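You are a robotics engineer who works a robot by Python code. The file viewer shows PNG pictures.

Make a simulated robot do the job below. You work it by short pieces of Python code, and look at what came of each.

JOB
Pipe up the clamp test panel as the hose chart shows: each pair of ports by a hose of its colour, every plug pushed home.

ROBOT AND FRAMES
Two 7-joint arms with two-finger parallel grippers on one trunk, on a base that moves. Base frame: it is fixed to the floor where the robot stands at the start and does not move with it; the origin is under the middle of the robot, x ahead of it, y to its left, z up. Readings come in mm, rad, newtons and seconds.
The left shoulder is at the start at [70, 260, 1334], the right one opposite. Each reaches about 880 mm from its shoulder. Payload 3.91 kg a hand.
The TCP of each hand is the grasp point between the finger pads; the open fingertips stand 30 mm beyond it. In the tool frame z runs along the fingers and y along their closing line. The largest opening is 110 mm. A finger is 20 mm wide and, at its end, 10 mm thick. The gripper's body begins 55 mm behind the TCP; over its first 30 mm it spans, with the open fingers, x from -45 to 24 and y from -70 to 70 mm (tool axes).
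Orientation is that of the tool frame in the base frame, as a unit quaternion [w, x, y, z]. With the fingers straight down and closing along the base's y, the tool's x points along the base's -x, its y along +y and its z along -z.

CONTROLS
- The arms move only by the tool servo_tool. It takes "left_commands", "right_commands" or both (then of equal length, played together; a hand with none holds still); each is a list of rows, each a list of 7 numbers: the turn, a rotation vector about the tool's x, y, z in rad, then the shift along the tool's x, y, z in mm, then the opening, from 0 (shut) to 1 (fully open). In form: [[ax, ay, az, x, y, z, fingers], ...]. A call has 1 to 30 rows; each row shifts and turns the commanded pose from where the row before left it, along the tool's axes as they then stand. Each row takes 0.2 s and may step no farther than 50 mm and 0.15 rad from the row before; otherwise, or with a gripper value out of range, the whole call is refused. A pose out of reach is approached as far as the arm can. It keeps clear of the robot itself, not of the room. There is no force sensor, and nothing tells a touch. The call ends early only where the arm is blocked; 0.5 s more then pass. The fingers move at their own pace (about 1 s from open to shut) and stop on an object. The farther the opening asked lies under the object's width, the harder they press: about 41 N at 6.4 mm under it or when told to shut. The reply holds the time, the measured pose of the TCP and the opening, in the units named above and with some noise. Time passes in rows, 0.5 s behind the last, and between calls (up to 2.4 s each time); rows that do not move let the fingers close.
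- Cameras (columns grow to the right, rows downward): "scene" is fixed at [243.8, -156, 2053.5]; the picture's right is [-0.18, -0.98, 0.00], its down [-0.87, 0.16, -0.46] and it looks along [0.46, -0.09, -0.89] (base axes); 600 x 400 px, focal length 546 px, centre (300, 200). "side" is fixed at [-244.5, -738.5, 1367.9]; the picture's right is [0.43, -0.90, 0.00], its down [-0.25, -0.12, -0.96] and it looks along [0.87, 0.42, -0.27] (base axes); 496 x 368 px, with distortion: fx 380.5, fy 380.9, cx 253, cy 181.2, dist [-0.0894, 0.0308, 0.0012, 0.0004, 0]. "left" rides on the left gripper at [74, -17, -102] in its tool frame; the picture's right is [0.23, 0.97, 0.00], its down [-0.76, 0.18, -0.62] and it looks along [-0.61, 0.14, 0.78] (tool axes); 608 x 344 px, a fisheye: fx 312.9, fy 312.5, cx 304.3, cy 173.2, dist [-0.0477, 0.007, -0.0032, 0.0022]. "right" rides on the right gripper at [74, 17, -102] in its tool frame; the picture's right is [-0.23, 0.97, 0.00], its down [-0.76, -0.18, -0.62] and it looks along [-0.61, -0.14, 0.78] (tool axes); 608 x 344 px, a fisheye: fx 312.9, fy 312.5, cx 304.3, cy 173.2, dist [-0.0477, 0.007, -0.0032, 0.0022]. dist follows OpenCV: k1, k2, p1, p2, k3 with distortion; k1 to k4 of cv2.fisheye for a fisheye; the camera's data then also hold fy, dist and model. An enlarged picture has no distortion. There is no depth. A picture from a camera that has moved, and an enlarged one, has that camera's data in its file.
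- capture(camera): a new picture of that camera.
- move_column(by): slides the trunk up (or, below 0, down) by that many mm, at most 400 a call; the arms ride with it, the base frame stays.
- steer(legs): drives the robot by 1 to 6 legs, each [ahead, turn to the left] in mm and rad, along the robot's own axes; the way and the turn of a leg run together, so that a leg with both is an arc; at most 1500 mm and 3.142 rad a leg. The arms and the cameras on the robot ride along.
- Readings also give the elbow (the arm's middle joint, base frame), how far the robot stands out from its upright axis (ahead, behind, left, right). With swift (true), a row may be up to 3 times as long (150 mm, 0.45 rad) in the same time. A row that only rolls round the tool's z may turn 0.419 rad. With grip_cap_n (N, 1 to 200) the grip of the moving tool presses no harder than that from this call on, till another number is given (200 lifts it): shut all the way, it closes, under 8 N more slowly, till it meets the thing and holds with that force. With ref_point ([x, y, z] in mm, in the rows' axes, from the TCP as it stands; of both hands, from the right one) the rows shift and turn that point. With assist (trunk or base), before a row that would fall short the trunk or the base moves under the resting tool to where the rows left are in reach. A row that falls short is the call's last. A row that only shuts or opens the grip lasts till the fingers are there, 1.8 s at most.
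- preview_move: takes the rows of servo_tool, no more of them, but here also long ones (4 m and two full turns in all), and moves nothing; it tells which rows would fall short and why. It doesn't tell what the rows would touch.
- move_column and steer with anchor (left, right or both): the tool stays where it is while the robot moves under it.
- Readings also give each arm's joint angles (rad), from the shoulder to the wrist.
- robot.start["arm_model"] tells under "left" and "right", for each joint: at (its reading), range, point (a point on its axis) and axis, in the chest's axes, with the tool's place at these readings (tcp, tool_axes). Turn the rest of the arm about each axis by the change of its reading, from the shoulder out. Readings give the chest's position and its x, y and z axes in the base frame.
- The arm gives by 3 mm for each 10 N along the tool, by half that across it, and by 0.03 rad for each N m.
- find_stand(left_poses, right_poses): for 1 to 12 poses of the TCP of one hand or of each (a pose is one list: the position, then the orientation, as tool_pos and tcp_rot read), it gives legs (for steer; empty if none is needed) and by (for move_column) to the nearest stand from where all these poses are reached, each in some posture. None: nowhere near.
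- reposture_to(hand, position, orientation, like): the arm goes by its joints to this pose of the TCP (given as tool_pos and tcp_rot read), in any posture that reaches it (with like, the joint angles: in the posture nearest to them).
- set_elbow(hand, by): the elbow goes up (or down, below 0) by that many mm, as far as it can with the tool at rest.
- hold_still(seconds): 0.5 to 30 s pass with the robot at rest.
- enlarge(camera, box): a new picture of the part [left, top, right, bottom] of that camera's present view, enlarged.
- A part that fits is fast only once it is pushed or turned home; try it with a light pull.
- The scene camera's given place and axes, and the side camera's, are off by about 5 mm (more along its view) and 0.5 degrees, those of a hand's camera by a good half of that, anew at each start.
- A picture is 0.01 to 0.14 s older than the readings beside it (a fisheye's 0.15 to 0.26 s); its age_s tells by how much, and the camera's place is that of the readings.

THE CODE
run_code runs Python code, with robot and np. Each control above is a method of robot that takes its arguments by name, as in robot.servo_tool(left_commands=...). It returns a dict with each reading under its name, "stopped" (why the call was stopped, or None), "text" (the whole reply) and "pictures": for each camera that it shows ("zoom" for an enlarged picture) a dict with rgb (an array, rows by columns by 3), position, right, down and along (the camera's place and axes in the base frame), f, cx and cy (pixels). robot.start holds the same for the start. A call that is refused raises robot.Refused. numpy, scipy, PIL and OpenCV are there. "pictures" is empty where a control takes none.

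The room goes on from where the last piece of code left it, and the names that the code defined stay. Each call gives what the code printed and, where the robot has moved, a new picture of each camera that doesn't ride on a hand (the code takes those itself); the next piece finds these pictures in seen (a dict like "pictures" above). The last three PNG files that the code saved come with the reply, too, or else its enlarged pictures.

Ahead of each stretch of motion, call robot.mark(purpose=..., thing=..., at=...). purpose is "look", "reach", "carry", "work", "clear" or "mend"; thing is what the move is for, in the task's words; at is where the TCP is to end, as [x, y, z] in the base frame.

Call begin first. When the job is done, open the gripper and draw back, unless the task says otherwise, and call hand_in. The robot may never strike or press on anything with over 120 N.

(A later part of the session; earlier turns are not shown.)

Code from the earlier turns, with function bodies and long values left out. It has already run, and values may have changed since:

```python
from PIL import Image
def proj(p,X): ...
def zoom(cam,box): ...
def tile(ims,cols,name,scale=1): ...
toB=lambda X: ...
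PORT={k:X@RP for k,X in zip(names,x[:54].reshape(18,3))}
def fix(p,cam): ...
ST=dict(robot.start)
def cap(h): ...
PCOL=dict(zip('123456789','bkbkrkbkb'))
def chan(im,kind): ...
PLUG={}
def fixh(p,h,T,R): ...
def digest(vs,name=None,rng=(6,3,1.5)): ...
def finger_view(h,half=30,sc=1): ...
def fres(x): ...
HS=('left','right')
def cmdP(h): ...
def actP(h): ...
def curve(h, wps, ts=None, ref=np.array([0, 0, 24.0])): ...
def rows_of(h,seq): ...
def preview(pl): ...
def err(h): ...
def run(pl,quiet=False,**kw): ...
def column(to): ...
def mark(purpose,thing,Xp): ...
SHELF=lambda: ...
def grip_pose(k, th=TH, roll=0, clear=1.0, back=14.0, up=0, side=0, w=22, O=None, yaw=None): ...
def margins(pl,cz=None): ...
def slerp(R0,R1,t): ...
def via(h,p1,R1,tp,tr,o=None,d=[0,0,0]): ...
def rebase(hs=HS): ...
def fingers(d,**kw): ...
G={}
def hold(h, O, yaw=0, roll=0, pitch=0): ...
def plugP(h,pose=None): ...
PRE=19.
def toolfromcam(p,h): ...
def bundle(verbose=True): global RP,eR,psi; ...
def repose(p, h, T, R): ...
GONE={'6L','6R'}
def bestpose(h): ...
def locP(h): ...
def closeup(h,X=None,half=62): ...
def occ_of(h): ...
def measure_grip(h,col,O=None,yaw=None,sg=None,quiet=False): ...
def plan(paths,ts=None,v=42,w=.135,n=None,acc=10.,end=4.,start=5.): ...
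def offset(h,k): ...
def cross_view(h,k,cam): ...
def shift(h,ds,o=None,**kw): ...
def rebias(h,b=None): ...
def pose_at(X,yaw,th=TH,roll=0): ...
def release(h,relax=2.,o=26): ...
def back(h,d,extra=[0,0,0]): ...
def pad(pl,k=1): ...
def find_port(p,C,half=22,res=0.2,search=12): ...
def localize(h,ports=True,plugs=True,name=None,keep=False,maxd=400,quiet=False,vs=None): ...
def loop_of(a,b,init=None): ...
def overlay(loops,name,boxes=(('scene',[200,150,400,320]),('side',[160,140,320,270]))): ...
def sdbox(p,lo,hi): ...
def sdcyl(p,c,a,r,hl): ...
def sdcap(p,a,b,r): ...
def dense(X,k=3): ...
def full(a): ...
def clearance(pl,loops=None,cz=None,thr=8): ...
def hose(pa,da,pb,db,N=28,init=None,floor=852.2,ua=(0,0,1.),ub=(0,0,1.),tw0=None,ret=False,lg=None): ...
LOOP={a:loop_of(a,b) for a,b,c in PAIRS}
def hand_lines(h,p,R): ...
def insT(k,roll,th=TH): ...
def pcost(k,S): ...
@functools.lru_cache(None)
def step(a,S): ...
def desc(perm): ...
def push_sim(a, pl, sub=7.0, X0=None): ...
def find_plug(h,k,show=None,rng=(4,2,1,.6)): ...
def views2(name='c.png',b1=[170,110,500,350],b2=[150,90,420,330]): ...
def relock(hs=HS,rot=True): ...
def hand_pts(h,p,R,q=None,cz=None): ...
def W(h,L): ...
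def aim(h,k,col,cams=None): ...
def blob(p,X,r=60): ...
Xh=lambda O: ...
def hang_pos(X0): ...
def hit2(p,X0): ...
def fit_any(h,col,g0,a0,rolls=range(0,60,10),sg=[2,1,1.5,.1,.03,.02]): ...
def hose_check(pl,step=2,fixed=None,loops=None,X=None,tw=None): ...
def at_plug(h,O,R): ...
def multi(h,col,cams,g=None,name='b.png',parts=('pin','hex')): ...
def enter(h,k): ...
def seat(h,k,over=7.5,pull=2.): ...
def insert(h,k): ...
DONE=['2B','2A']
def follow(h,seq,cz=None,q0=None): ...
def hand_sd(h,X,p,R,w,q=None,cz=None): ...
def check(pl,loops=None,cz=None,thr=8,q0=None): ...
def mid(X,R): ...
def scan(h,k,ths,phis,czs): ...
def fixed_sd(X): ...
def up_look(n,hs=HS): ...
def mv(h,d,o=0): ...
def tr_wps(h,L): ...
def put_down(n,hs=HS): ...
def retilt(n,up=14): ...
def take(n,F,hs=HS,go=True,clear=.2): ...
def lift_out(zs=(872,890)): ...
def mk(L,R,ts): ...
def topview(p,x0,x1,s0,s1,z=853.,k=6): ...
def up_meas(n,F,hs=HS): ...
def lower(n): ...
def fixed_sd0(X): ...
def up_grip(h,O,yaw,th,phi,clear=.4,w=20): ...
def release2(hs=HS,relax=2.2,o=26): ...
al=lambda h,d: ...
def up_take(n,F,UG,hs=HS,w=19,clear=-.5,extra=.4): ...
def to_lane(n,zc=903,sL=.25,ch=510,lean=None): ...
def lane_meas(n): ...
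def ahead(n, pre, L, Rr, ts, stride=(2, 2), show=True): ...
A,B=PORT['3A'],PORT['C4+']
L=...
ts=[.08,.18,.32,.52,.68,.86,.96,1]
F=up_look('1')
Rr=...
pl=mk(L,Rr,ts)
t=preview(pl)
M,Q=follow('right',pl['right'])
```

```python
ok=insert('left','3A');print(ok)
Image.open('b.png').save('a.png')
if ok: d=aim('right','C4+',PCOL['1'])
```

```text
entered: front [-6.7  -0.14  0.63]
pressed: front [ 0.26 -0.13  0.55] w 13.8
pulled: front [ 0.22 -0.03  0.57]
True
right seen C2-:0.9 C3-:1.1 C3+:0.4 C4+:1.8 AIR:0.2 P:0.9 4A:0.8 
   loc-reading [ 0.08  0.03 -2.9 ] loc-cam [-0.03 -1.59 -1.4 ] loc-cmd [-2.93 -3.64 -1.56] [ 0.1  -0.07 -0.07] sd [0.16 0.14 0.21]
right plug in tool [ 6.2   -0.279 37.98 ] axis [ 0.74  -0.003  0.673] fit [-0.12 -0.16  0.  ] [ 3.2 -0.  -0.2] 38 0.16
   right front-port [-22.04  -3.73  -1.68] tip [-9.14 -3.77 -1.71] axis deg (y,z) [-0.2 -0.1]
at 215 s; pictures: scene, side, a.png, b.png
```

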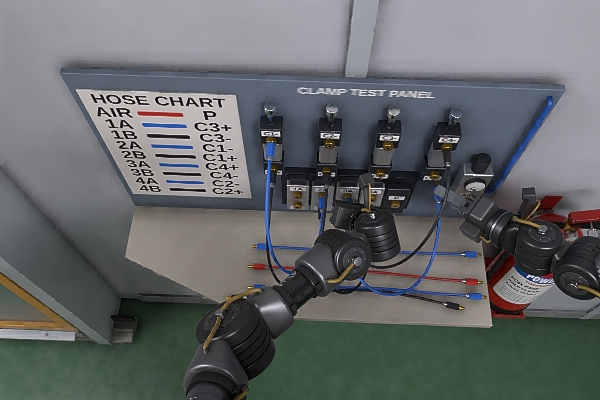

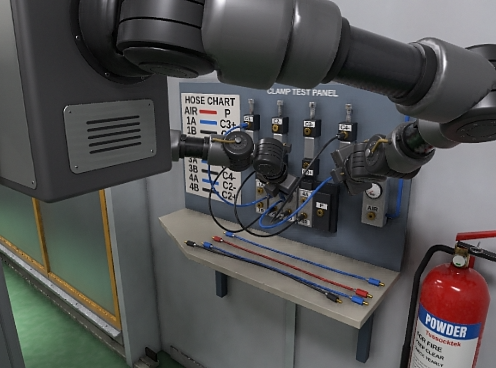

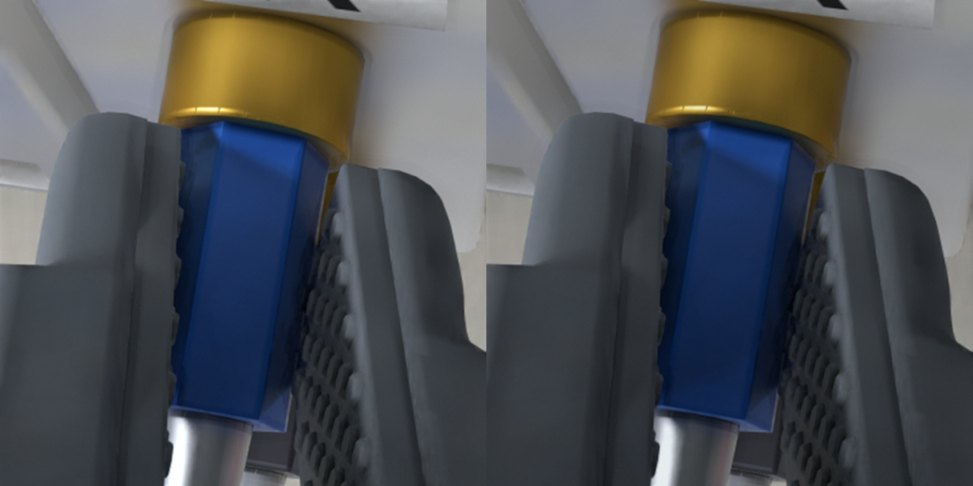

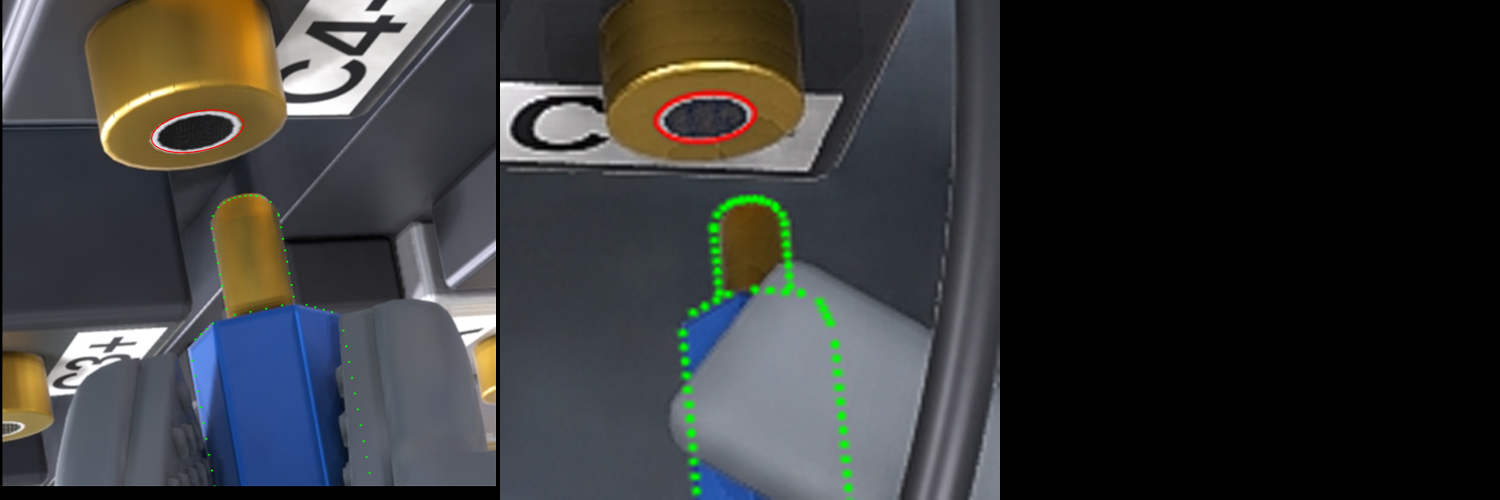

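```python
ok=insert('right','C4+');print(ok)
if ok: DONE.append('3A')
print(np.round(LOOP['3A'][::3]));print(np.round(LOOP['AIR'][::3]));print(np.round(LOOP['4A'][::3]))
```

```text
entered: front [-7.22  0.44  0.11]
pressed: front [ 0.7   0.44 -0.07] w 14.0
pulled: front [0.64 0.52 0.04]
True
[[ 797. -188. 1007.]
 [ 749. -189. 1001.]
 [ 704. -200.  990.]
 [ 664. -225.  985.]
 [ 639. -265.  992.]
 [ 638. -306. 1014.]
 [ 659. -336. 1044.]
 [ 693. -351. 1074.]
 [ 735. -355. 1097.]
 [ 781. -354. 1110.]]
[[ 797. -445. 1007.]
 [ 750. -448.  999.]
 [ 705. -449.  980.]
 [ 666. -438.  956.]
 [ 637. -407.  934.]
 [ 632. -362.  925.]
 [ 653. -321.  932.]
 [ 691. -299.  950.]
 [ 734. -293.  970.]
 [ 781. -295.  982.]]
[[ 797. -242. 1007.]
 [ 749. -240. 1005.]
 [ 702. -229. 1007.]
 [ 663. -208. 1023.]
 [ 641. -181. 1054.]
 [ 641. -157. 1095.]
 [ 661. -142. 1135.]
 [ 694. -136. 1170.]
 [ 735. -136. 1195.]
 [ 781. -138. 1209.]]
at 218 s; pictures: scene, side, b.png
```

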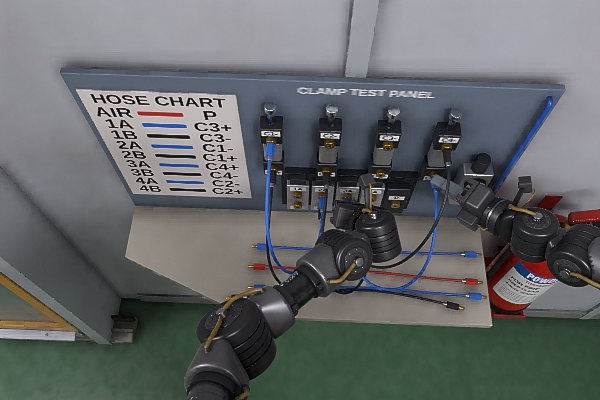

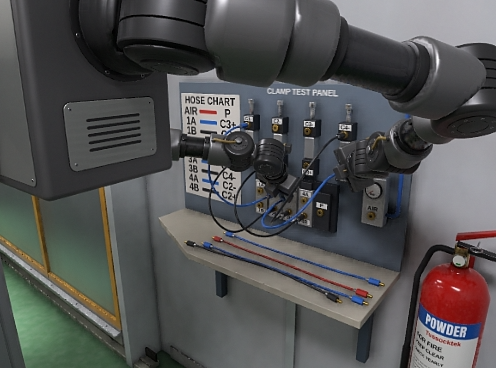

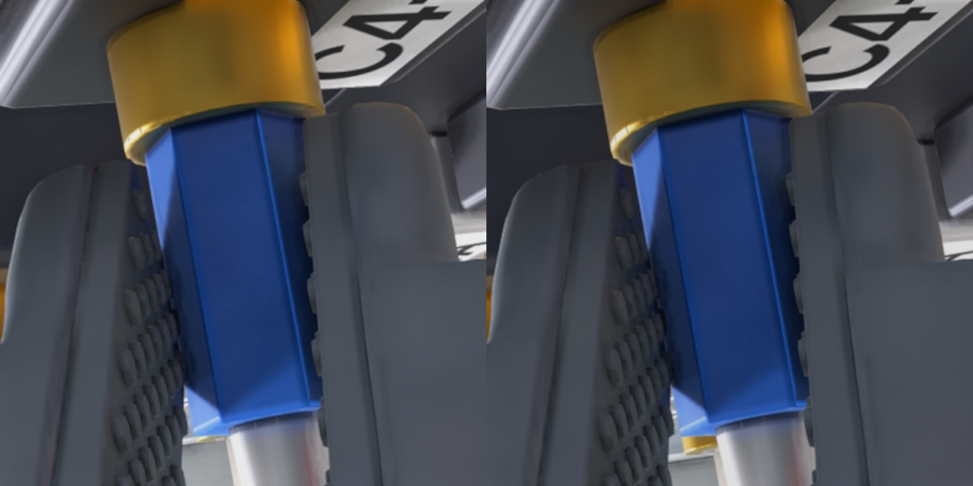

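```python
a=fix(zoom('scene',[430,240,510,320]),'scene');b=fix(zoom('scene',[215,232,295,312]),'scene')
tile([topview(b,620,800,-50,100,z=855.7,k=5),topview(a,620,800,-535,-385,z=855.7,k=5)],2,'a.png')
for k in PLUG:
    if k not in GONE: print(k,np.round(PLUG[k][0],1),round(np.degrees(PLUG[k][1]),1))
```

```text
3L [776.2  13.8 855.7] 89.3
5L [725.2  13.7 855.7] 89.7
7L [674.6  13.7 855.7] 89.8
8L [649.4  63.8 855.7] 90.2
3R [ 776.2 -503.4  855.7] -89.4
5R [ 725.1 -503.2  855.7] -89.7
7R [ 674.1 -503.5  855.7] -90.1
8R [ 648.8 -453.5  855.7] -89.4
at 218 s; pictures: a.png
```

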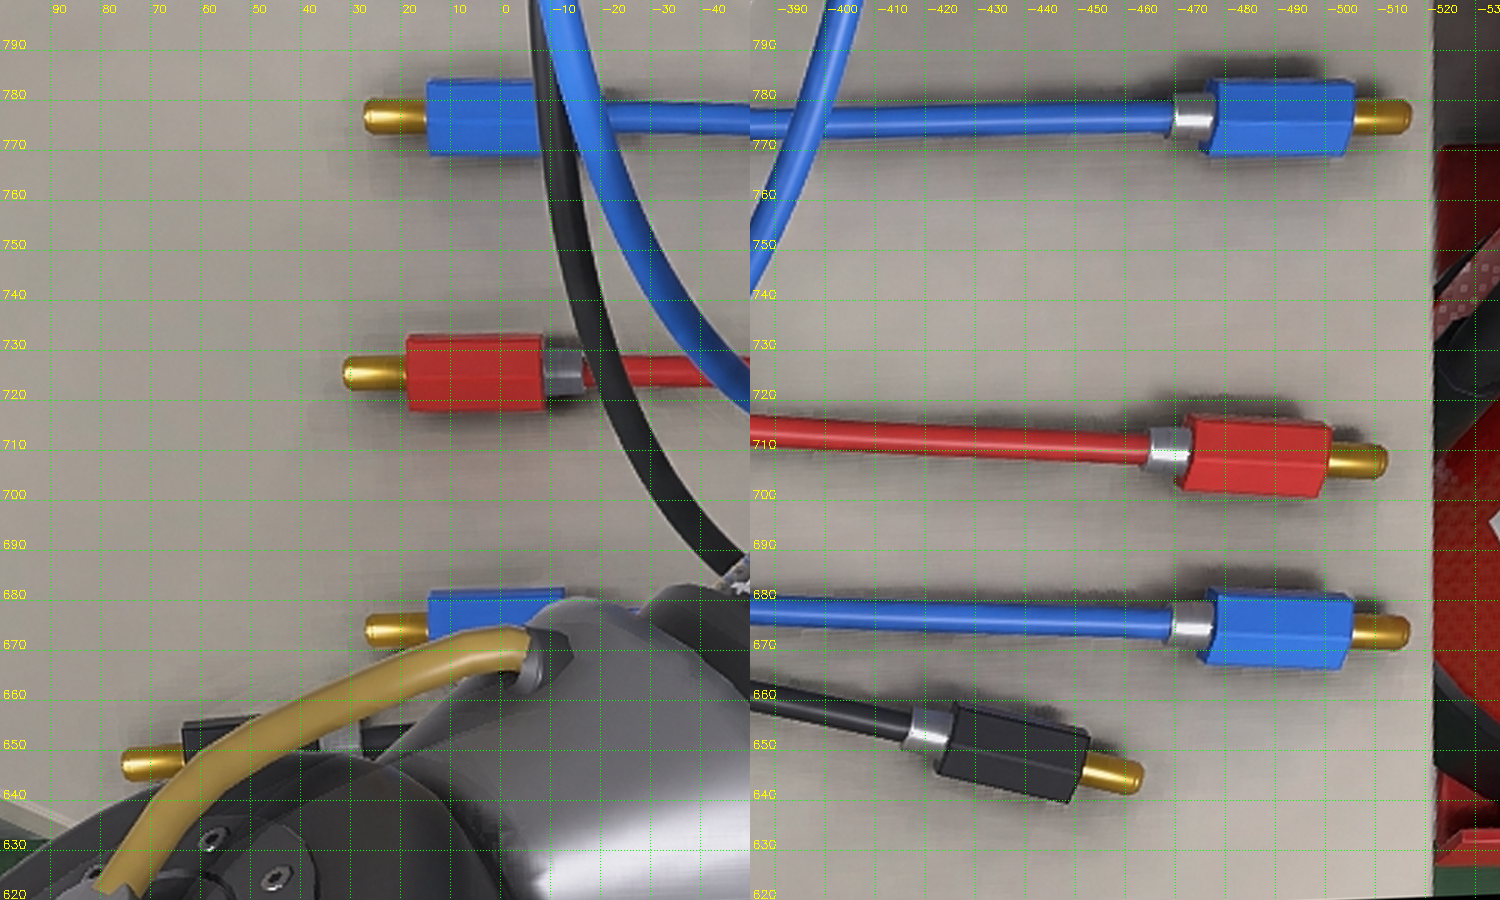

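```python
PLUG['5L']=[np.array([725.4,18.6,855.7]),np.radians(90.5)];PLUG['5R']=[np.array([708.1,-499.3,855.7]),np.radians(-93.5)]
PLUG['8L']=[np.array([647.6,63.3,855.7]),np.radians(96)];PLUG['8R']=[np.array([646.2,-451.,855.7]),np.radians(-101)]
scan('left','5L',(-18,-10,-3,4),(6,10,14),(1425,))
scan('right','5R',(-10,-3,4,10),(4,8,12),(1425,))
```

```text
l 5L  -18  0.42/ 73/ 50 |  0.45/ 70/ 47 |  0.51/ 66/ 44
l 5L  -10  0.43/ 62/ 21 |  0.46/ 74/ 17 |  0.51/ 70/ 16
l 5L   -3  0.44/ 58/ -6 |  0.47/ 76/-12 |  0.52/ 72/-13
l 5L    4  0.41/ 43/-25 |  0.44/ 56/-31 |  0.48/ 68/-35
r 5R  -10  0.41/ 60/ 99 |  0.44/ 65/ 99 |  0.47/ 70/ 99
r 5R   -3  0.41/ 69/ 85 |  0.46/ 74/ 84 |  0.49/ 74/ 85
r 5R    4  0.39/ 68/ 57 |  0.42/ 78/ 56 |  0.46/ 74/ 57
r 5R   10  0.37/ 70/ 33 |  0.40/ 76/ 32 |  0.43/ 72/ 34
at 218 s; pictures: none, as the robot has not moved
```

```python
release2()
UG={'left':(-10,8),'right':(0,6)}
g={h:up_grip(h,*PLUG['5'+h[0].upper()],*UG[h],w=20) for h in HS}
al=lambda h,d:(g[h][0]-d*g[h][1][:,2],g[h][1],20)
Lw=[(*back('left',38),26),(*pose_at([712,-203,1112],0,40,8),24),(*pose_at([628,-145,1160],5,34,-4),22),(*pose_at([612,-5,1145],30,22,-14),22),(*pose_at([665,52,1035],68,0,-13),20),al('left',70),al('left',15)]
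Rw=[(*back('right',38),26),(*pose_at([755,-410,1140],-3,40,54),24),(*pose_at([715,-445,1130],-16,34,40),22),(*pose_at([695,-470,1070],-45,20,22),22),(*pose_at([695,-482,990],-76,6,10),20),al('right',70),al('right',15)]
ts=[.07,.2,.35,.53,.72,.91,1]
pl=pad(plan({'left':Lw,'right':Rw},ts=ts),2);print(len(pl['left']),preview(pl));check(pl)
```

```text
left opened 26.0
right opened 26.1
26 left hand would fall short: row 9, 10, 11, 12, 13 (row 9: joint 6 at its end (1 is at the shoulder); short by 30.0 mm and 0.087 rad; another posture of the arm reaches the last pose; with assist the robot looks for a place from which the rows are in reach)
left margin -0.10@12 panel 24@0 q [ 0.6 -0.1  0.2  1.   0.  -1.4 -1.7] near: 
right margin 0.32@14 panel 45@0 q [ 1.2  0.5 -1.8  1.  -1.  -0.2  0.7] near: 
hand-hand 96 at 0
at 220 s; pictures: scene, side
```

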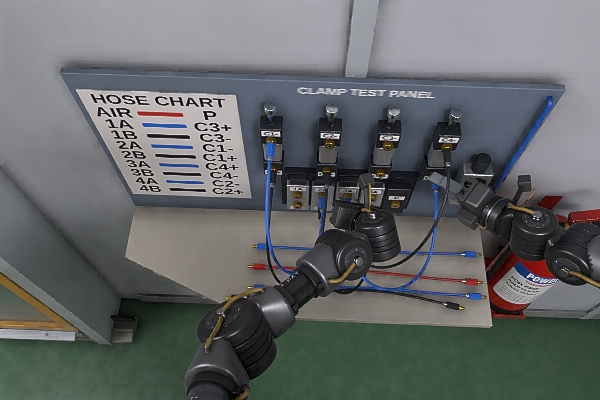

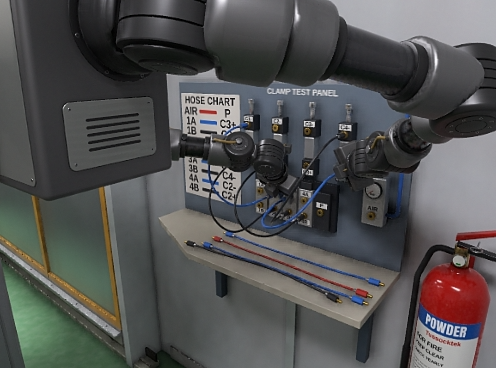

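```python
Lw=[(*back('left',38),26),(*pose_at([715,-200,1085],0,45,8),24),(*pose_at([615,-155,1080],3,48,-6),22),(*pose_at([588,-25,1035],24,36,-20),22),(*pose_at([650,42,985],66,6,-18),20),al('left',65),al('left',15)]
pl=pad(plan({'left':Lw,'right':Rw},ts=ts),2);t=preview(pl);print(len(pl['left']),t);check(pl)
M,Q=follow('left',pl['left']);print(np.round(M,2))
```

```text
26 every row is in reach
left margin 0.24@22 panel 24@0 q [ 0.6 -0.2  0.2  1.   0.2 -1.4 -1.9] near: 22:8 2B/wrist, 23:7 2B/wrist, 24:7 2B/wrist
right margin 0.32@13 panel 45@0 q [ 1.2  0.5 -1.8  1.  -1.  -0.2  0.7] near: 
hand-hand 96 at 0
[0.31 0.33 0.36 0.4  0.37 0.33 0.32 0.34 0.35 0.32 0.31 0.33 0.37 0.39 0.34 0.3  0.27 0.26 0.27 0.3  0.26 0.24 0.24 0.24 0.25 0.25]
at 220 s; pictures: scene, side
```

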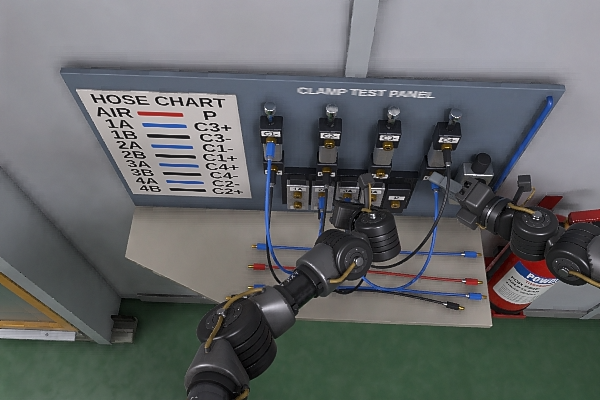

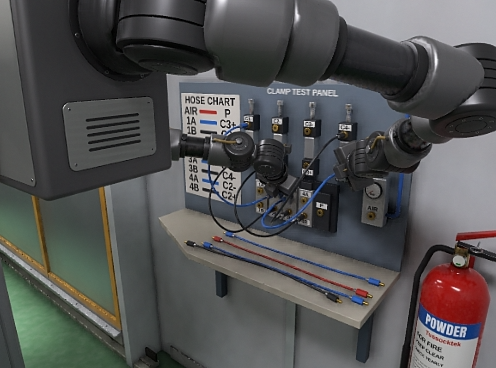

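```python
mark('reach','red hose',pl['left'][-1][0]);run(pl);F=up_look('5')
overlay([LOOP[k] for k in DONE],'c.png',boxes=(('scene',[240,130,480,310]),('side',[180,110,360,260])))
```

```text
left rows 26 t 224.9 err [ 1.82 -1.95 -1.76 -0.15 -0.05  0.34] w 20.1 q [ 0.62 -0.22  0.23  0.93  0.57 -1.36 -2.26] chest z 1423.9
right rows 26 t 224.9 err [ 1.25  2.15 -0.38  0.1  -0.13 -0.07] w 20.1 q [ 1.25  0.43 -2.02  1.05 -0.85 -0.06  0.8 ] chest z 1423.9
left seen 3L:1.1 5L:2.0 7L:0.5 
   loc-reading [ 0.24  1.3  -0.21] loc-cam [-0.35  2.06 -0.57] loc-cmd [ 2.03 -0.65 -1.98] [-0.12  0.02  0.29] sd [0.23 0.28 0.29]
right seen 3R:1.1 5R:1.2 7R:2.4 8R:1.6 
   loc-reading [ 1.57 -0.07  0.01] loc-cam [-1.37 -0.41  0.  ] loc-cmd [ 2.88  2.06 -0.36] [ 0.09 -0.28 -0.08] sd [0.24 0.23 0.27]
5L moved [-0.18 -0.47 -0.01] yaw 88.2 61 0.17
5R moved [-0.11  0.29  0.  ] yaw -93.0 66 0.04
at 225 s; pictures: scene, side, a.png, c.png
```

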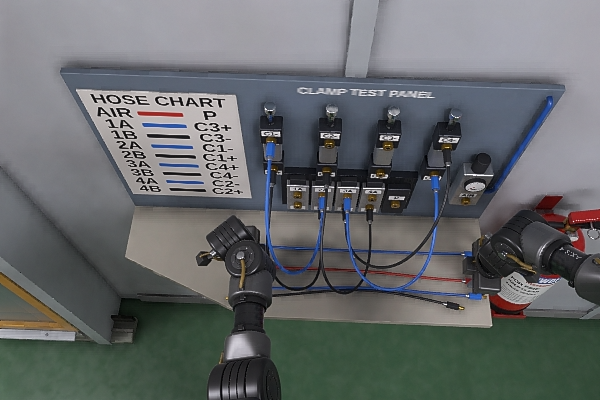

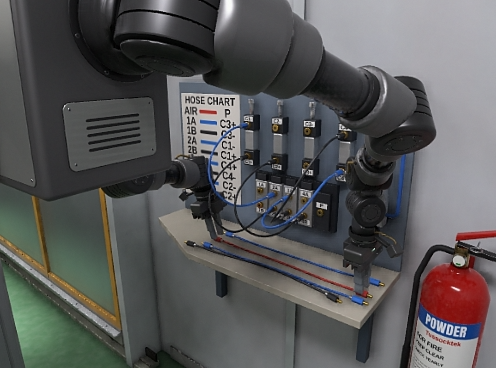

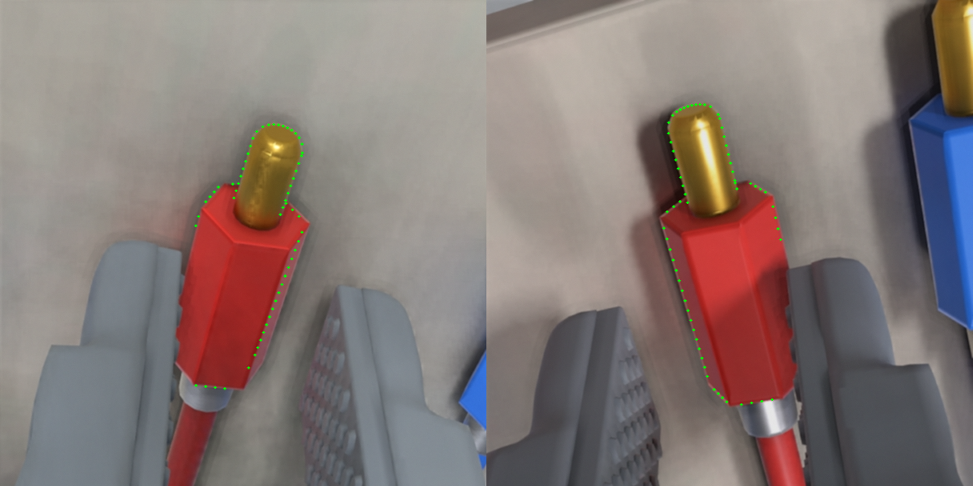

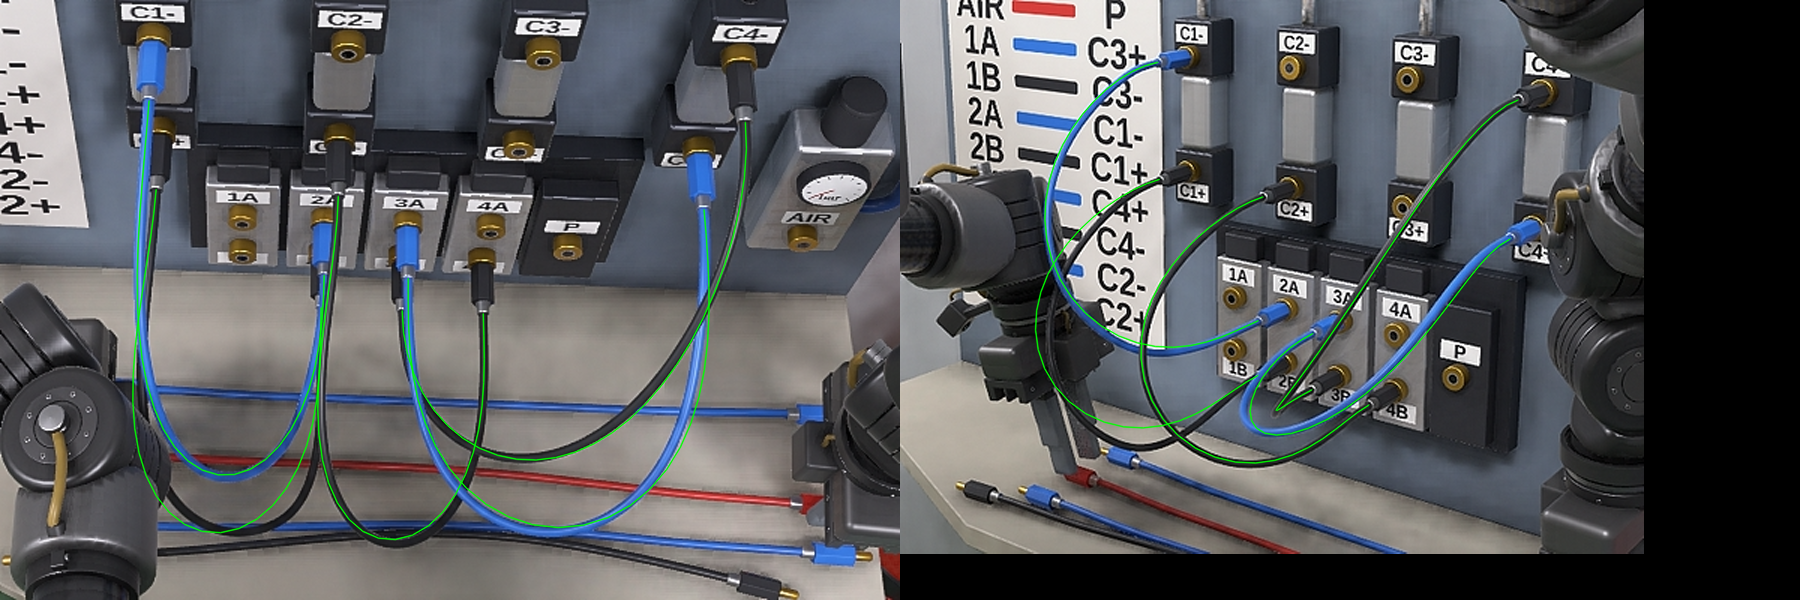

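```python
up_take('5',F,UG,w=20,clear=.4,extra=.2)
relock()
pl=pad(plan(to_lane('5',zc=902,ch=511),v=28,acc=6,start=3),2);t=preview(pl);print(len(pl['left']),t);check(pl)
```

```text
every row is in reach
left rows 6 t 226.7 err [ 0.21  1.81  1.72 -0.23 -0.06  0.04] w 13.6 q [ 0.63 -0.21  0.26  0.88  0.51 -1.32 -2.27] chest z 1425.1
right rows 6 t 226.7 err [ 0.17  0.12  1.    0.15  0.12 -0.36] w 14.0 q [ 1.23  0.41 -2.03  1.   -0.83 -0.04  0.78] chest z 1425.1
left roll 15 plug in tool [11.811 -0.248 27.276] axis [ 0.983  0.007 -0.181] rms 0.09 sd [0.371 0.229 0.492 0.056 0.01  0.007]
   lifted by [ 0.1 -0.8 -0.3]
right roll -15 plug in tool [14.122 -0.162 26.731] axis [ 1.    -0.008  0.006] rms 0.06 sd [0.212 0.203 0.465 0.048 0.012 0.008]
   lifted by [ 0.4  0.3 -0.2]
11 every row is in reach
left margin 0.20@0 panel 69@1 q [ 0.3 -0.2  0.1  1.5  0.4 -1.6 -2. ] near: 0:-5 2B/wrist, 1:0 2B/wrist, 2:7 2B/wrist, 5:8 2B/body
right margin 0.47@4 panel 74@0 q [ 1.1  0.6 -1.8  1.4 -1.  -0.4  0.8] near: 
hand-hand 382 at 0
at 227 s; pictures: scene, side, a.png
```

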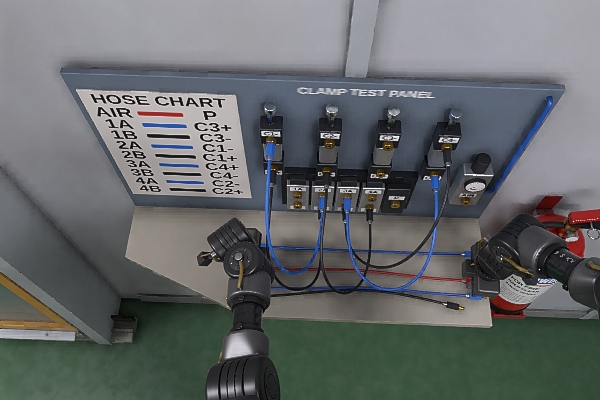

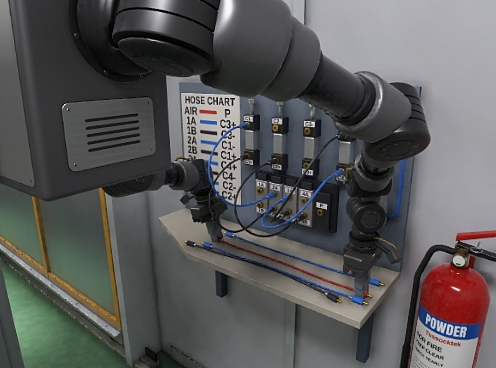

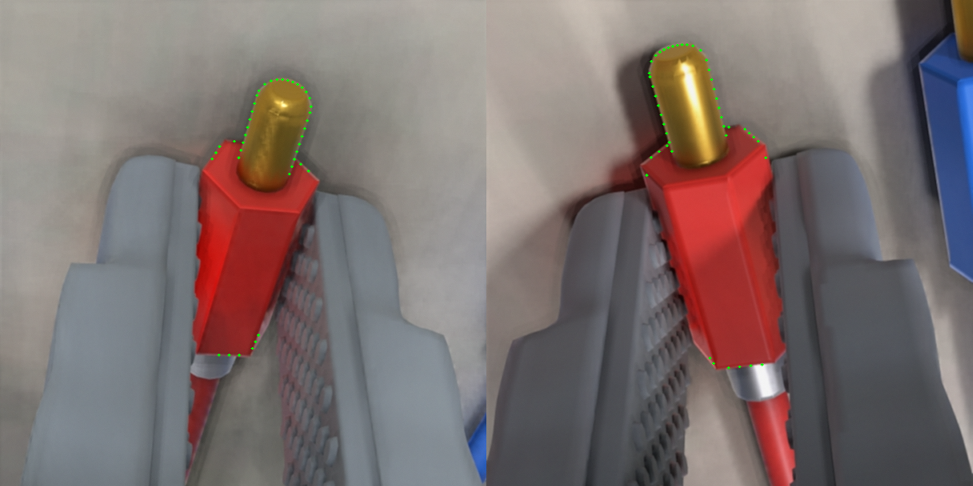

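```python
mark('carry','red hose',pl['left'][-1][0]);run(pl)
if min(ST[h+'_gripper_width'] for h in HS)>11:
    lane_meas('5');lower('5')
    if all(abs(plugP(h,locP(h))[0][2]-856)<2.5 for h in HS):
        put_down('5');pl=retilt('5');print(len(pl['left']),preview(pl));check(pl)
```

```text
left rows 11 t 229.7 err [-1.9  -0.81 -0.8   0.19  0.22 -0.06] w 12.5 q [ 0.25 -0.17  0.12  1.48  0.   -1.59 -1.71] chest z 1424.4
right rows 11 t 229.7 err [-1.83 -0.91 -0.26 -0.04  0.06  0.01] w 14.0 q [ 1.24  0.6  -2.03  1.46 -0.84 -0.29  0.89] chest z 1424.4
left seen 3L:1.3 7L:1.7 
   loc-reading [1.41 0.75 0.18] loc-cam [ 0.48  1.71 -1.24] loc-cmd [-0.47 -0.05 -0.62] [ 0.2   0.16 -0.05] sd [0.37 0.37 0.36]
left roll -30 plug in tool [13.207 -0.469 27.964] axis [ 0.98   0.015 -0.199] rms 0.13 sd [0.369 0.2   0.518 0.047 0.012 0.008]
left [array([624.43,  13.52, 865.47]), array([0.01, 1.  , 0.03])]
right seen 3R:1.6 7R:1.3 
   loc-reading [ 0.66 -0.34 -0.4 ] loc-cam [ 0.68 -1.06 -0.39] loc-cmd [-1.18 -1.3  -0.66] [-0.15  0.12  0.04] sd [0.38 0.29 0.38]
right roll -15 plug in tool [13.992 -0.184 27.018] axis [ 1.    -0.006  0.013] rms 0.09 sd [0.209 0.206 0.466 0.05  0.012 0.008]
right [array([ 623.87, -504.48,  866.09]), array([-0.  , -1.  , -0.01])]
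left rows 3 t 230.7 err [-2.02 -0.24  1.68  0.21  0.06 -0.04] w 12.5 q [ 0.25 -0.17  0.13  1.45 -0.   -1.56 -1.71] chest z 1425.4
right rows 3 t 230.7 err [-3.1  -0.48 -0.57 -0.13  0.13  0.08] w 14.0 q [ 1.22  0.58 -2.03  1.43 -0.82 -0.28  0.88] chest z 1425.4
left [624.8  13.5 858.4]
right [ 624.6 -504.   856.6]
15 every row is in reach
left margin 0.14@12 panel 69@12 q [ 0.6  0.  -1.1  1.   0.2 -1.9 -1. ] near: 4:1 2B/body, 5:-7 2B/body, 6:-12 2B/body, 7:-17 2B/body, 8:-18 2B/body, 9:-15 2B/body, 10:-12 2B/body, 11:-20 4B/wrist, 12:-25 4B/wrist, 13:-25 4B/wrist, 14:-25 4B/wrist
right margin 0.03@9 panel 69@12 q [ 1.2 -0.  -2.3  0.8 -1.4 -0.2  1.1] near: 9:-5 3B/wrist, 10:-15 3B/wrist, 11:-21 3B/wrist, 12:-24 3B/wrist, 13:-24 3B/wrist, 14:-24 3B/wrist
hand-hand 63 at 14
at 232 s; pictures: scene, side, a.png
```

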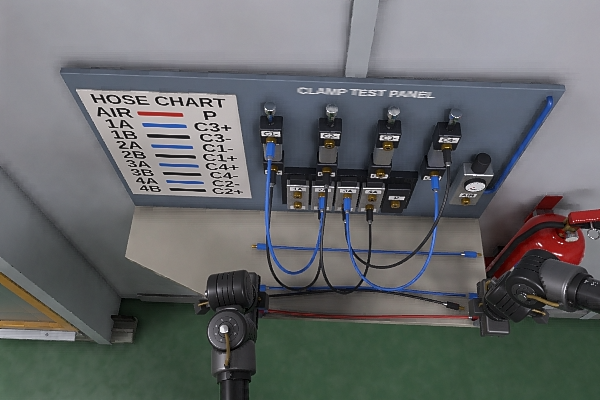

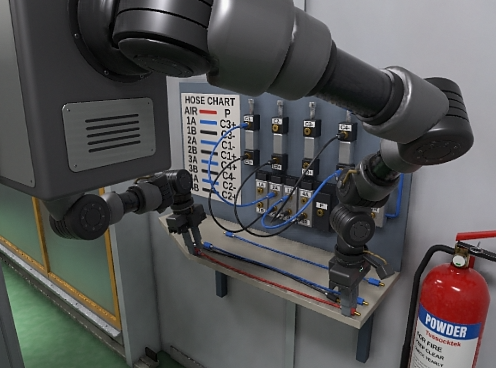

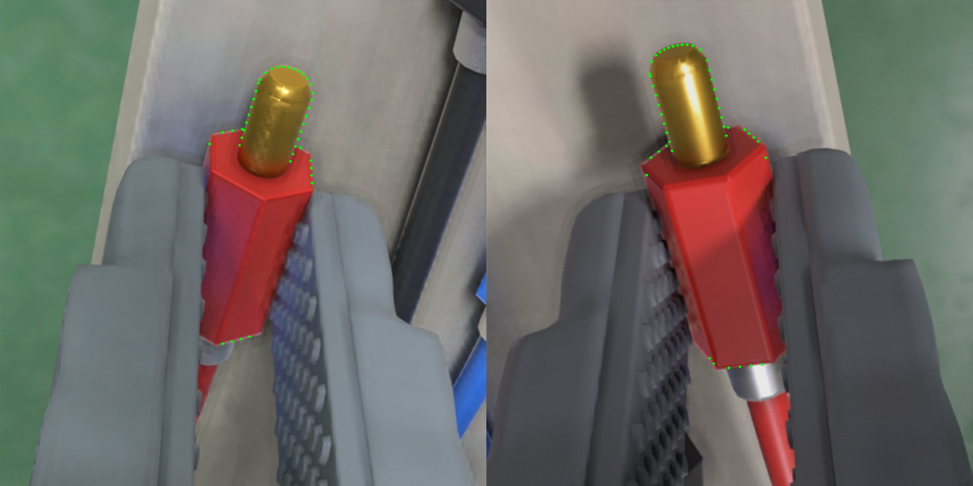

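```python
A=PORT['P']
L=[([625,9,874],76,-14),([612,0,897],44,-20),([596,-45,975],10,-14),([595,-155,1070],0,-6),([675,-208,1068],0,-10),([752,-262,1018],0,-18),(A+[-34,3,3],0,-20),(A-[PRE,0,0],0,-20)]
Rr=[([623,-478,873],-77,5),([612,-425,897],-45,8),([600,-408,965],-14,4),([605,-425,1015],0,4),([630,-440,1025],0,6),([655,-450,1022],0,8),([663,-452,1020],0,8),([665,-452,1020],0,8)]
ts=[.08,.18,.32,.52,.68,.86,.96,1]
c=ahead('5',pl,L,Rr,ts)
```

```text
left margin 0.14@12 panel 55@15 q [ 0.6  0.  -1.1  0.9  0.2 -1.8 -1. ] near: 
right margin 0.03@9 panel 55@15 q [ 1.1 -0.  -2.3  0.7 -1.4 -0.2  1.1] near: 
hand-hand 63 at 14
left margin 0.19@0 panel 48@24 q [ 0.9 -0.1 -1.2  0.9 -0.3 -0.8 -1.4] near: 0:-24 4B/wrist, 1:-12 4B/wrist, 2:-13 2B/body, 3:-12 2B/body, 4:-3 2B/rail, 5:7 2B/rail, 21:-5 3B/body, 22:-4 3B/body
right margin 0.03@12 panel 57@0 q [ 1.1  0.9 -1.7  2.1 -0.5 -1.  -0.9] near: 0:-23 3B/wrist, 1:-18 3A/wrist, 2:-9 3A/wrist
hand-hand 65 at 0
1: ch440 z834 tw-0.1 hand37 2B:106 | 3: ch421 z816 tw-0.2 hand42 2B:103 | 5: ch395 z826 tw-0.2 hand42 2B:102 | 7: ch377 z843 tw-0.2 hand41 2B:103 | 9: ch371 z872 tw-0.2 hand41 2B:93 | 11: ch359 z910 tw-0.2 hand41 2B:77 | 13: ch329 z955 tw-0.3 hand40 2B:74 | 15: ch289 z986 tw-0.4 hand40 4B:89 | 17: ch249 z989 tw-0.3 hand41 4B:73 | 19: ch224 z977 tw-0.1 hand42 3B:38 | 21: ch208 z946 tw0.4 hand41 3A:11 | 23: ch213 z930 tw0.7 hand41 3A:49 | 25: ch217 z930 tw0.7 hand41 3A:53 | 26: ch217 z930 tw0.7 hand41 3A:53
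rows 21 carry 27 every row is in reach
at 232 s; pictures: scene, side
```

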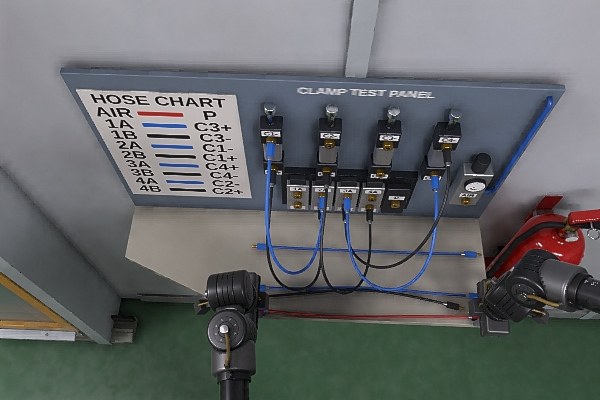

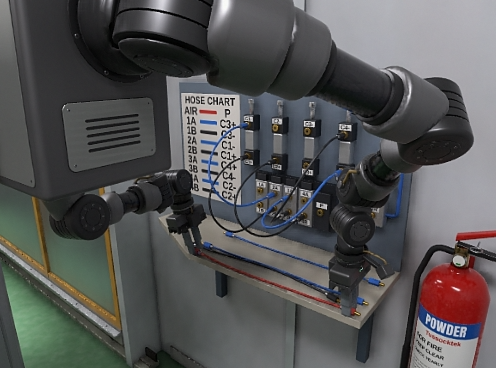

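```python
mark('reach','red hose',pl['left'][-1][0]);run(pl)
def look2(n):
    for h in HS: localize(h)
    F={h:find_plug(h,n+h[0].upper(),rng=(6,4,2,1,.6)) for h in HS};tile([F[h][1] for h in HS],2,'a.png',.8);return F
F=look2('5')
```

```text
left rows 15 t 234.7 err [-2.15 -0.18 -1.1  -0.05 -0.22 -0.12] w 22.3 q [ 0.63  0.02 -1.12  0.96  0.31 -1.85 -1.09] chest z 1425.4
right rows 15 t 234.7 err [-0.53 -0.23 -0.64  0.19 -0.05  0.26] w 22.3 q [ 1.15 -0.01 -2.26  0.82 -1.44 -0.25  1.11] chest z 1425.4
left seen 3L:1.3 7L:2.7 8L:2.6 
   loc-reading [ 0.69 -1.39  0.3 ] loc-cam [0.1  0.16 0.09] loc-cmd [-1.48 -1.57 -0.79] [-0.05 -0.15 -0.15] sd [0.36 0.31 0.37]
right seen 3R:1.8 7R:0.8 
   loc-reading [ 0.43  0.82 -0.42] loc-cam [-0.01 -0.28 -0.37] loc-cmd [-0.08  0.6  -1.07] [ 0.24 -0.04  0.33] sd [0.31 0.31 0.39]
5L moved [-0.43 -0.34  0.  ] yaw 86.7 64 0.09
5R moved [ 0.36 -0.57  0.  ] yaw -90.2 75 0.08
at 235 s; pictures: scene, side, a.png
```

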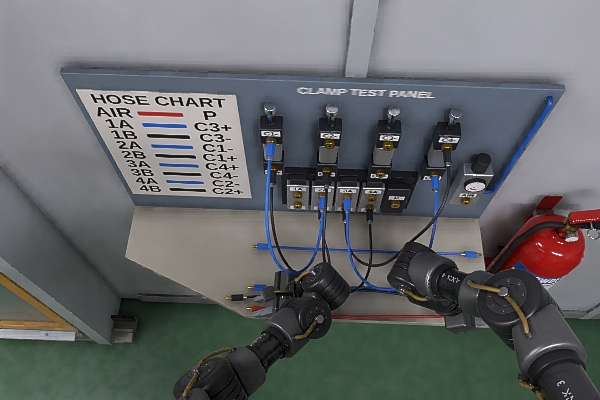

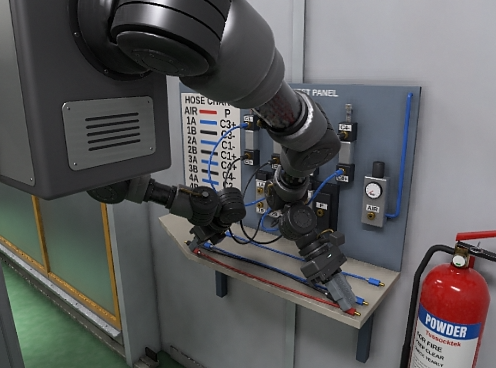

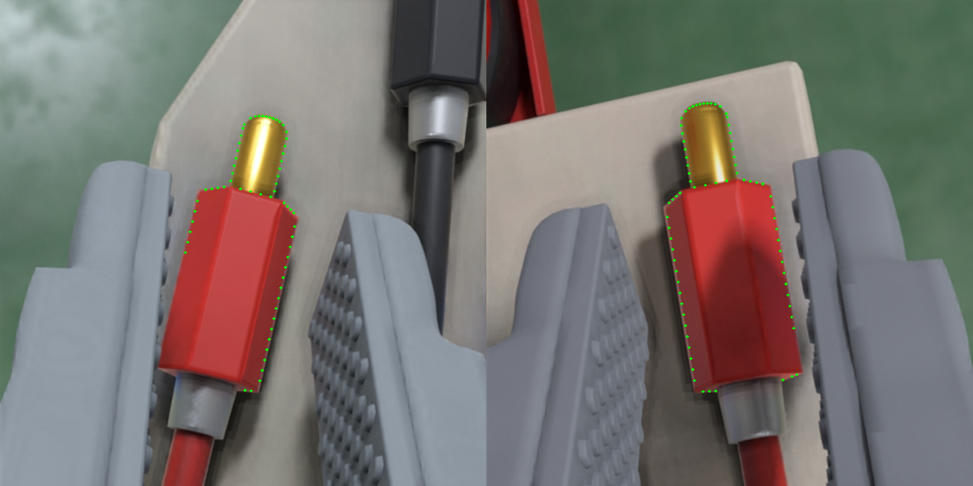

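```python
take('5',F)
relock()
L[4]=([677,-205,1068],0,-12);L[5]=([756,-256,1018],0,-21);L[6]=(A+[-34,4,3],0,-22);L[7]=(A-[PRE,0,0],0,-22)
pl=mk(L,Rr,ts);print(len(pl['left']),preview(pl));check(pl)
```

```text
every row is in reach
left rows 6 t 236.7 err [-0.33  1.57  1.56  0.16  0.05  0.08] w 13.9 q [ 0.62  0.01 -1.12  0.91  0.3  -1.8  -1.09] chest z 1425.4
right rows 6 t 236.7 err [-0.78 -1.27  1.29 -0.28 -0.08 -0.18] w 14.0 q [ 1.11 -0.05 -2.29  0.7  -1.41 -0.23  1.06] chest z 1425.4
left seen 3L:0.8 7L:3.0 8L:2.9 
   loc-reading [ 0.66 -1.12 -0.28] loc-cam [0.59 1.48 1.13] loc-cmd [0.35 0.43 1.26] [0.09 0.04 0.03] sd [0.37 0.3  0.36]
left plug in tool [ 5.678 -0.59  37.36 ] axis [ 0.742 -0.007  0.67 ] fit [ 0.03  0.59 -0.  ] [ 0.  -0.   0.4] 38 0.1
right seen 3R:1.6 7R:1.0 
   loc-reading [ 0.85  1.   -0.31] loc-cam [ 0.26 -0.76 -0.36] loc-cmd [ 0.1  -0.25  0.96] [-0.21 -0.02 -0.  ] sd [0.32 0.3  0.38]
right plug in tool [ 6.236 -0.313 37.503] axis [ 0.741 -0.003  0.672] fit [ 0.35  0.31 -0.  ] [ 0.3 -0.   0.2] 38 0.08
27 every row is in reach
left margin 0.20@0 panel 46@24 q [ 0.9 -0.1 -1.2  0.9 -0.3 -0.8 -1.5] near: 0:-19 4B/wrist, 1:-7 4B/wrist, 2:-14 2B/body, 3:-10 2B/body, 4:-3 2B/rail, 21:2 3B/body, 22:-3 3B/body
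right margin 0.02@12 panel 57@0 q [ 1.1  0.9 -1.7  2.1 -0.5 -1.  -0.9] near: 0:-25 3B/wrist, 1:-18 3B/wrist, 2:-9 3A/wrist
hand-hand 65 at 0
at 237 s; pictures: scene, side, a.png
```

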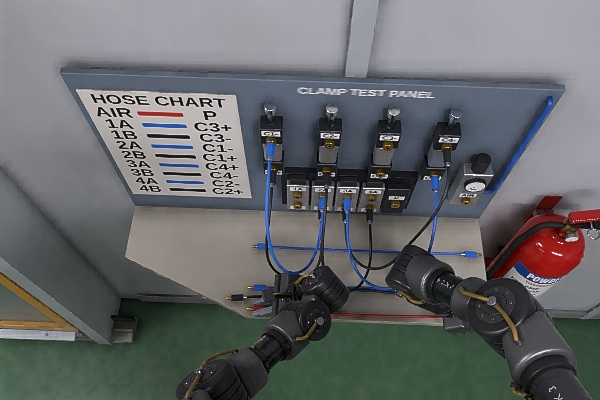

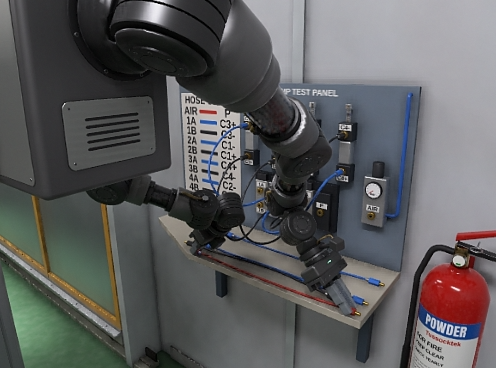

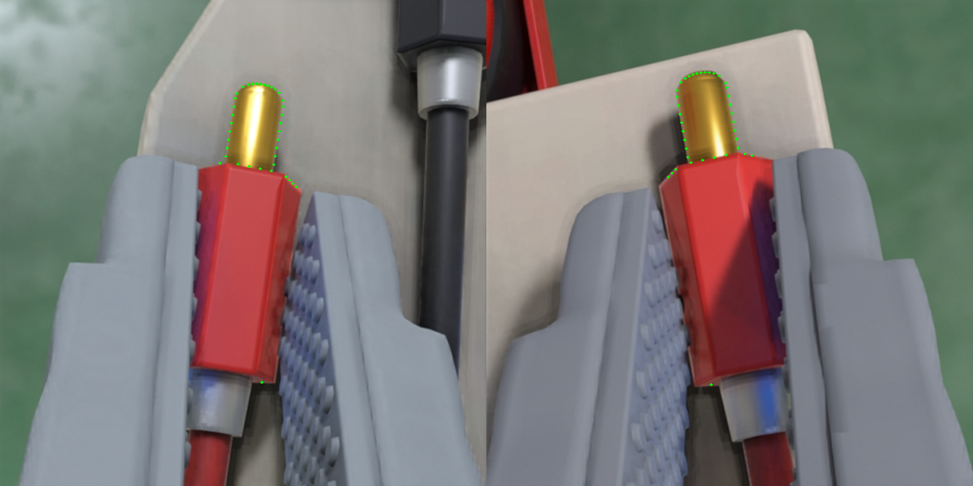

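```python
mark('carry','red hose to port P',pl['left'][-1][0]);run(pl)
print([ST[h+'_gripper_width'] for h in HS])
views2('c.png',[290,150,500,330],[200,130,380,270])
if min(ST[h+'_gripper_width'] for h in HS)>10: d=aim('left','P',PCOL['5'])
```

```text
left rows 27 t 242.4 err [-0.34  0.99 -1.32  0.07  0.05  0.12] w 0.1 q [ 0.78 -0.14 -0.98  0.96 -0.16 -0.81 -1.8 ] chest z 1425.7
right rows 27 t 242.4 err [-0.15 -1.3  -1.13 -0.1  -0.03 -0.36] w 14.0 q [ 1.4   0.83 -2.12  2.07 -0.37 -0.99 -0.75] chest z 1425.7
[0.1, 14.0]
at 243 s; pictures: scene, side, c.png
```

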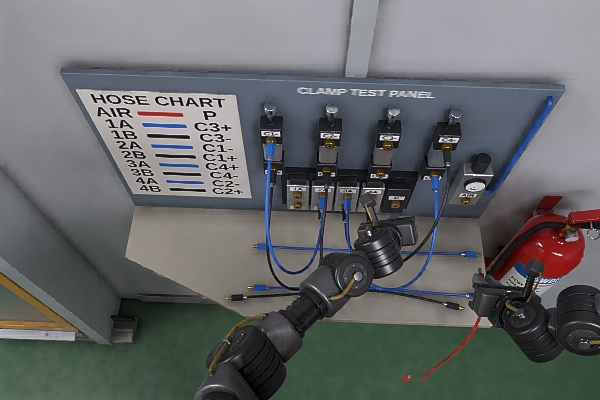

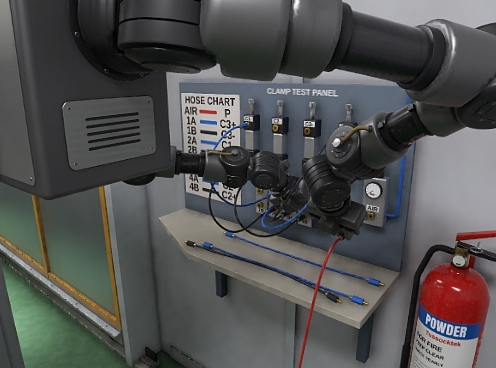

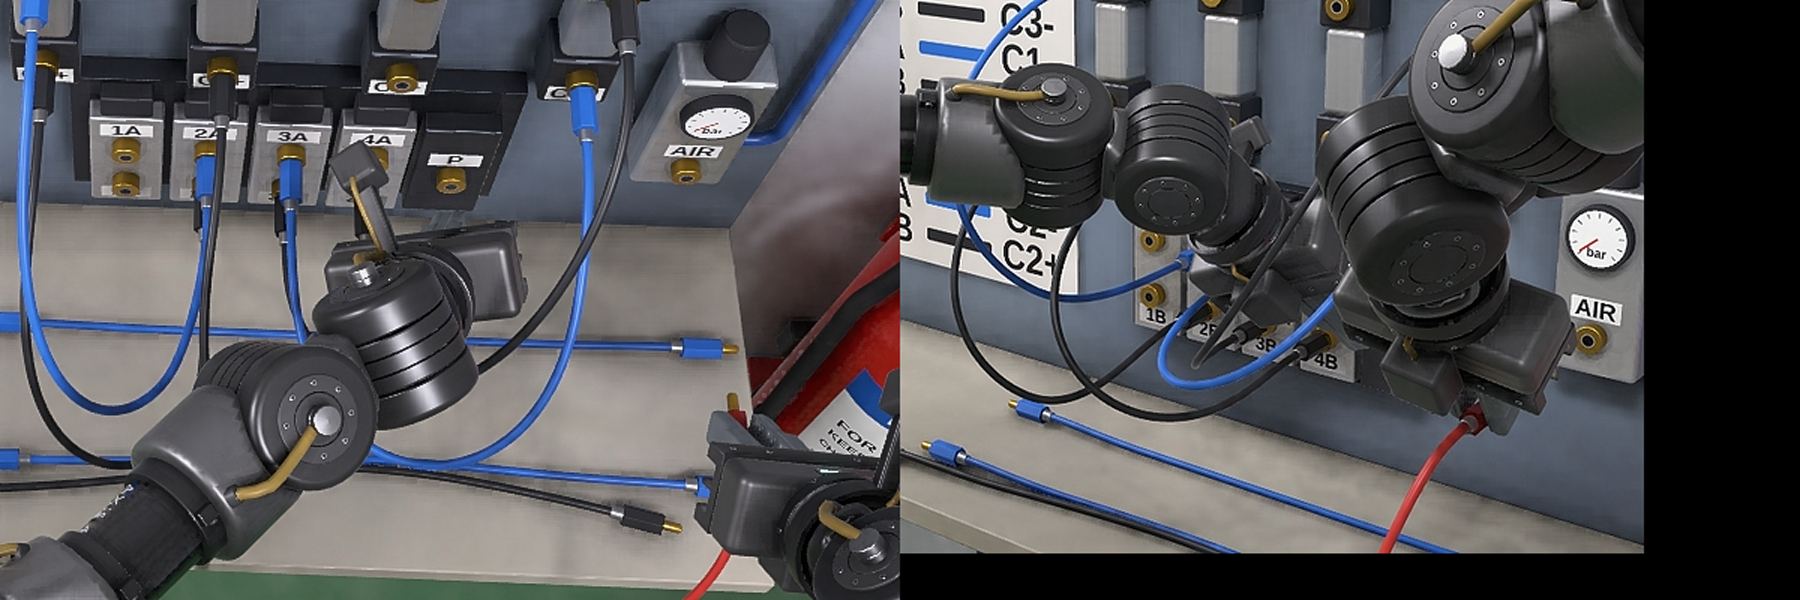

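```python
G.pop('left',None)
sc=fix(cap('scene'),'scene');print(proj(sc,toB(np.array([533,-452,577.]))))
localize('right');g,o=measure_grip('right',PCOL['5']);print(G['right'][0],G['right'][1][:,0])
tile([zoom('scene',[380,300,500,400])['rgb'],zoom('side',[250,220,400,368])['rgb'],o['big'],cap('right')['rgb']],2,'a.png')
```

```text
[[435.296 381.354]]
right seen P:0.2 4A:0.6 3R:1.4 7R:1.2 
   loc-reading [1.04 0.63 0.17] loc-cam [ 0.64 -0.02 -1.24] loc-cmd [ 0.86 -0.67 -0.99] [-0.16  0.07 -0.28] sd [0.36 0.38 0.29]
right plug in tool [ 6.134 -0.125 37.412] axis [ 0.741 -0.002  0.672] fit [-0.14 -0.19 -0.  ] [ 1.9 -0.  -0.1] 38 0.13
[ 6.236 -0.313 37.503] [ 0.741 -0.003  0.672]
at 246 s; pictures: a.png
```

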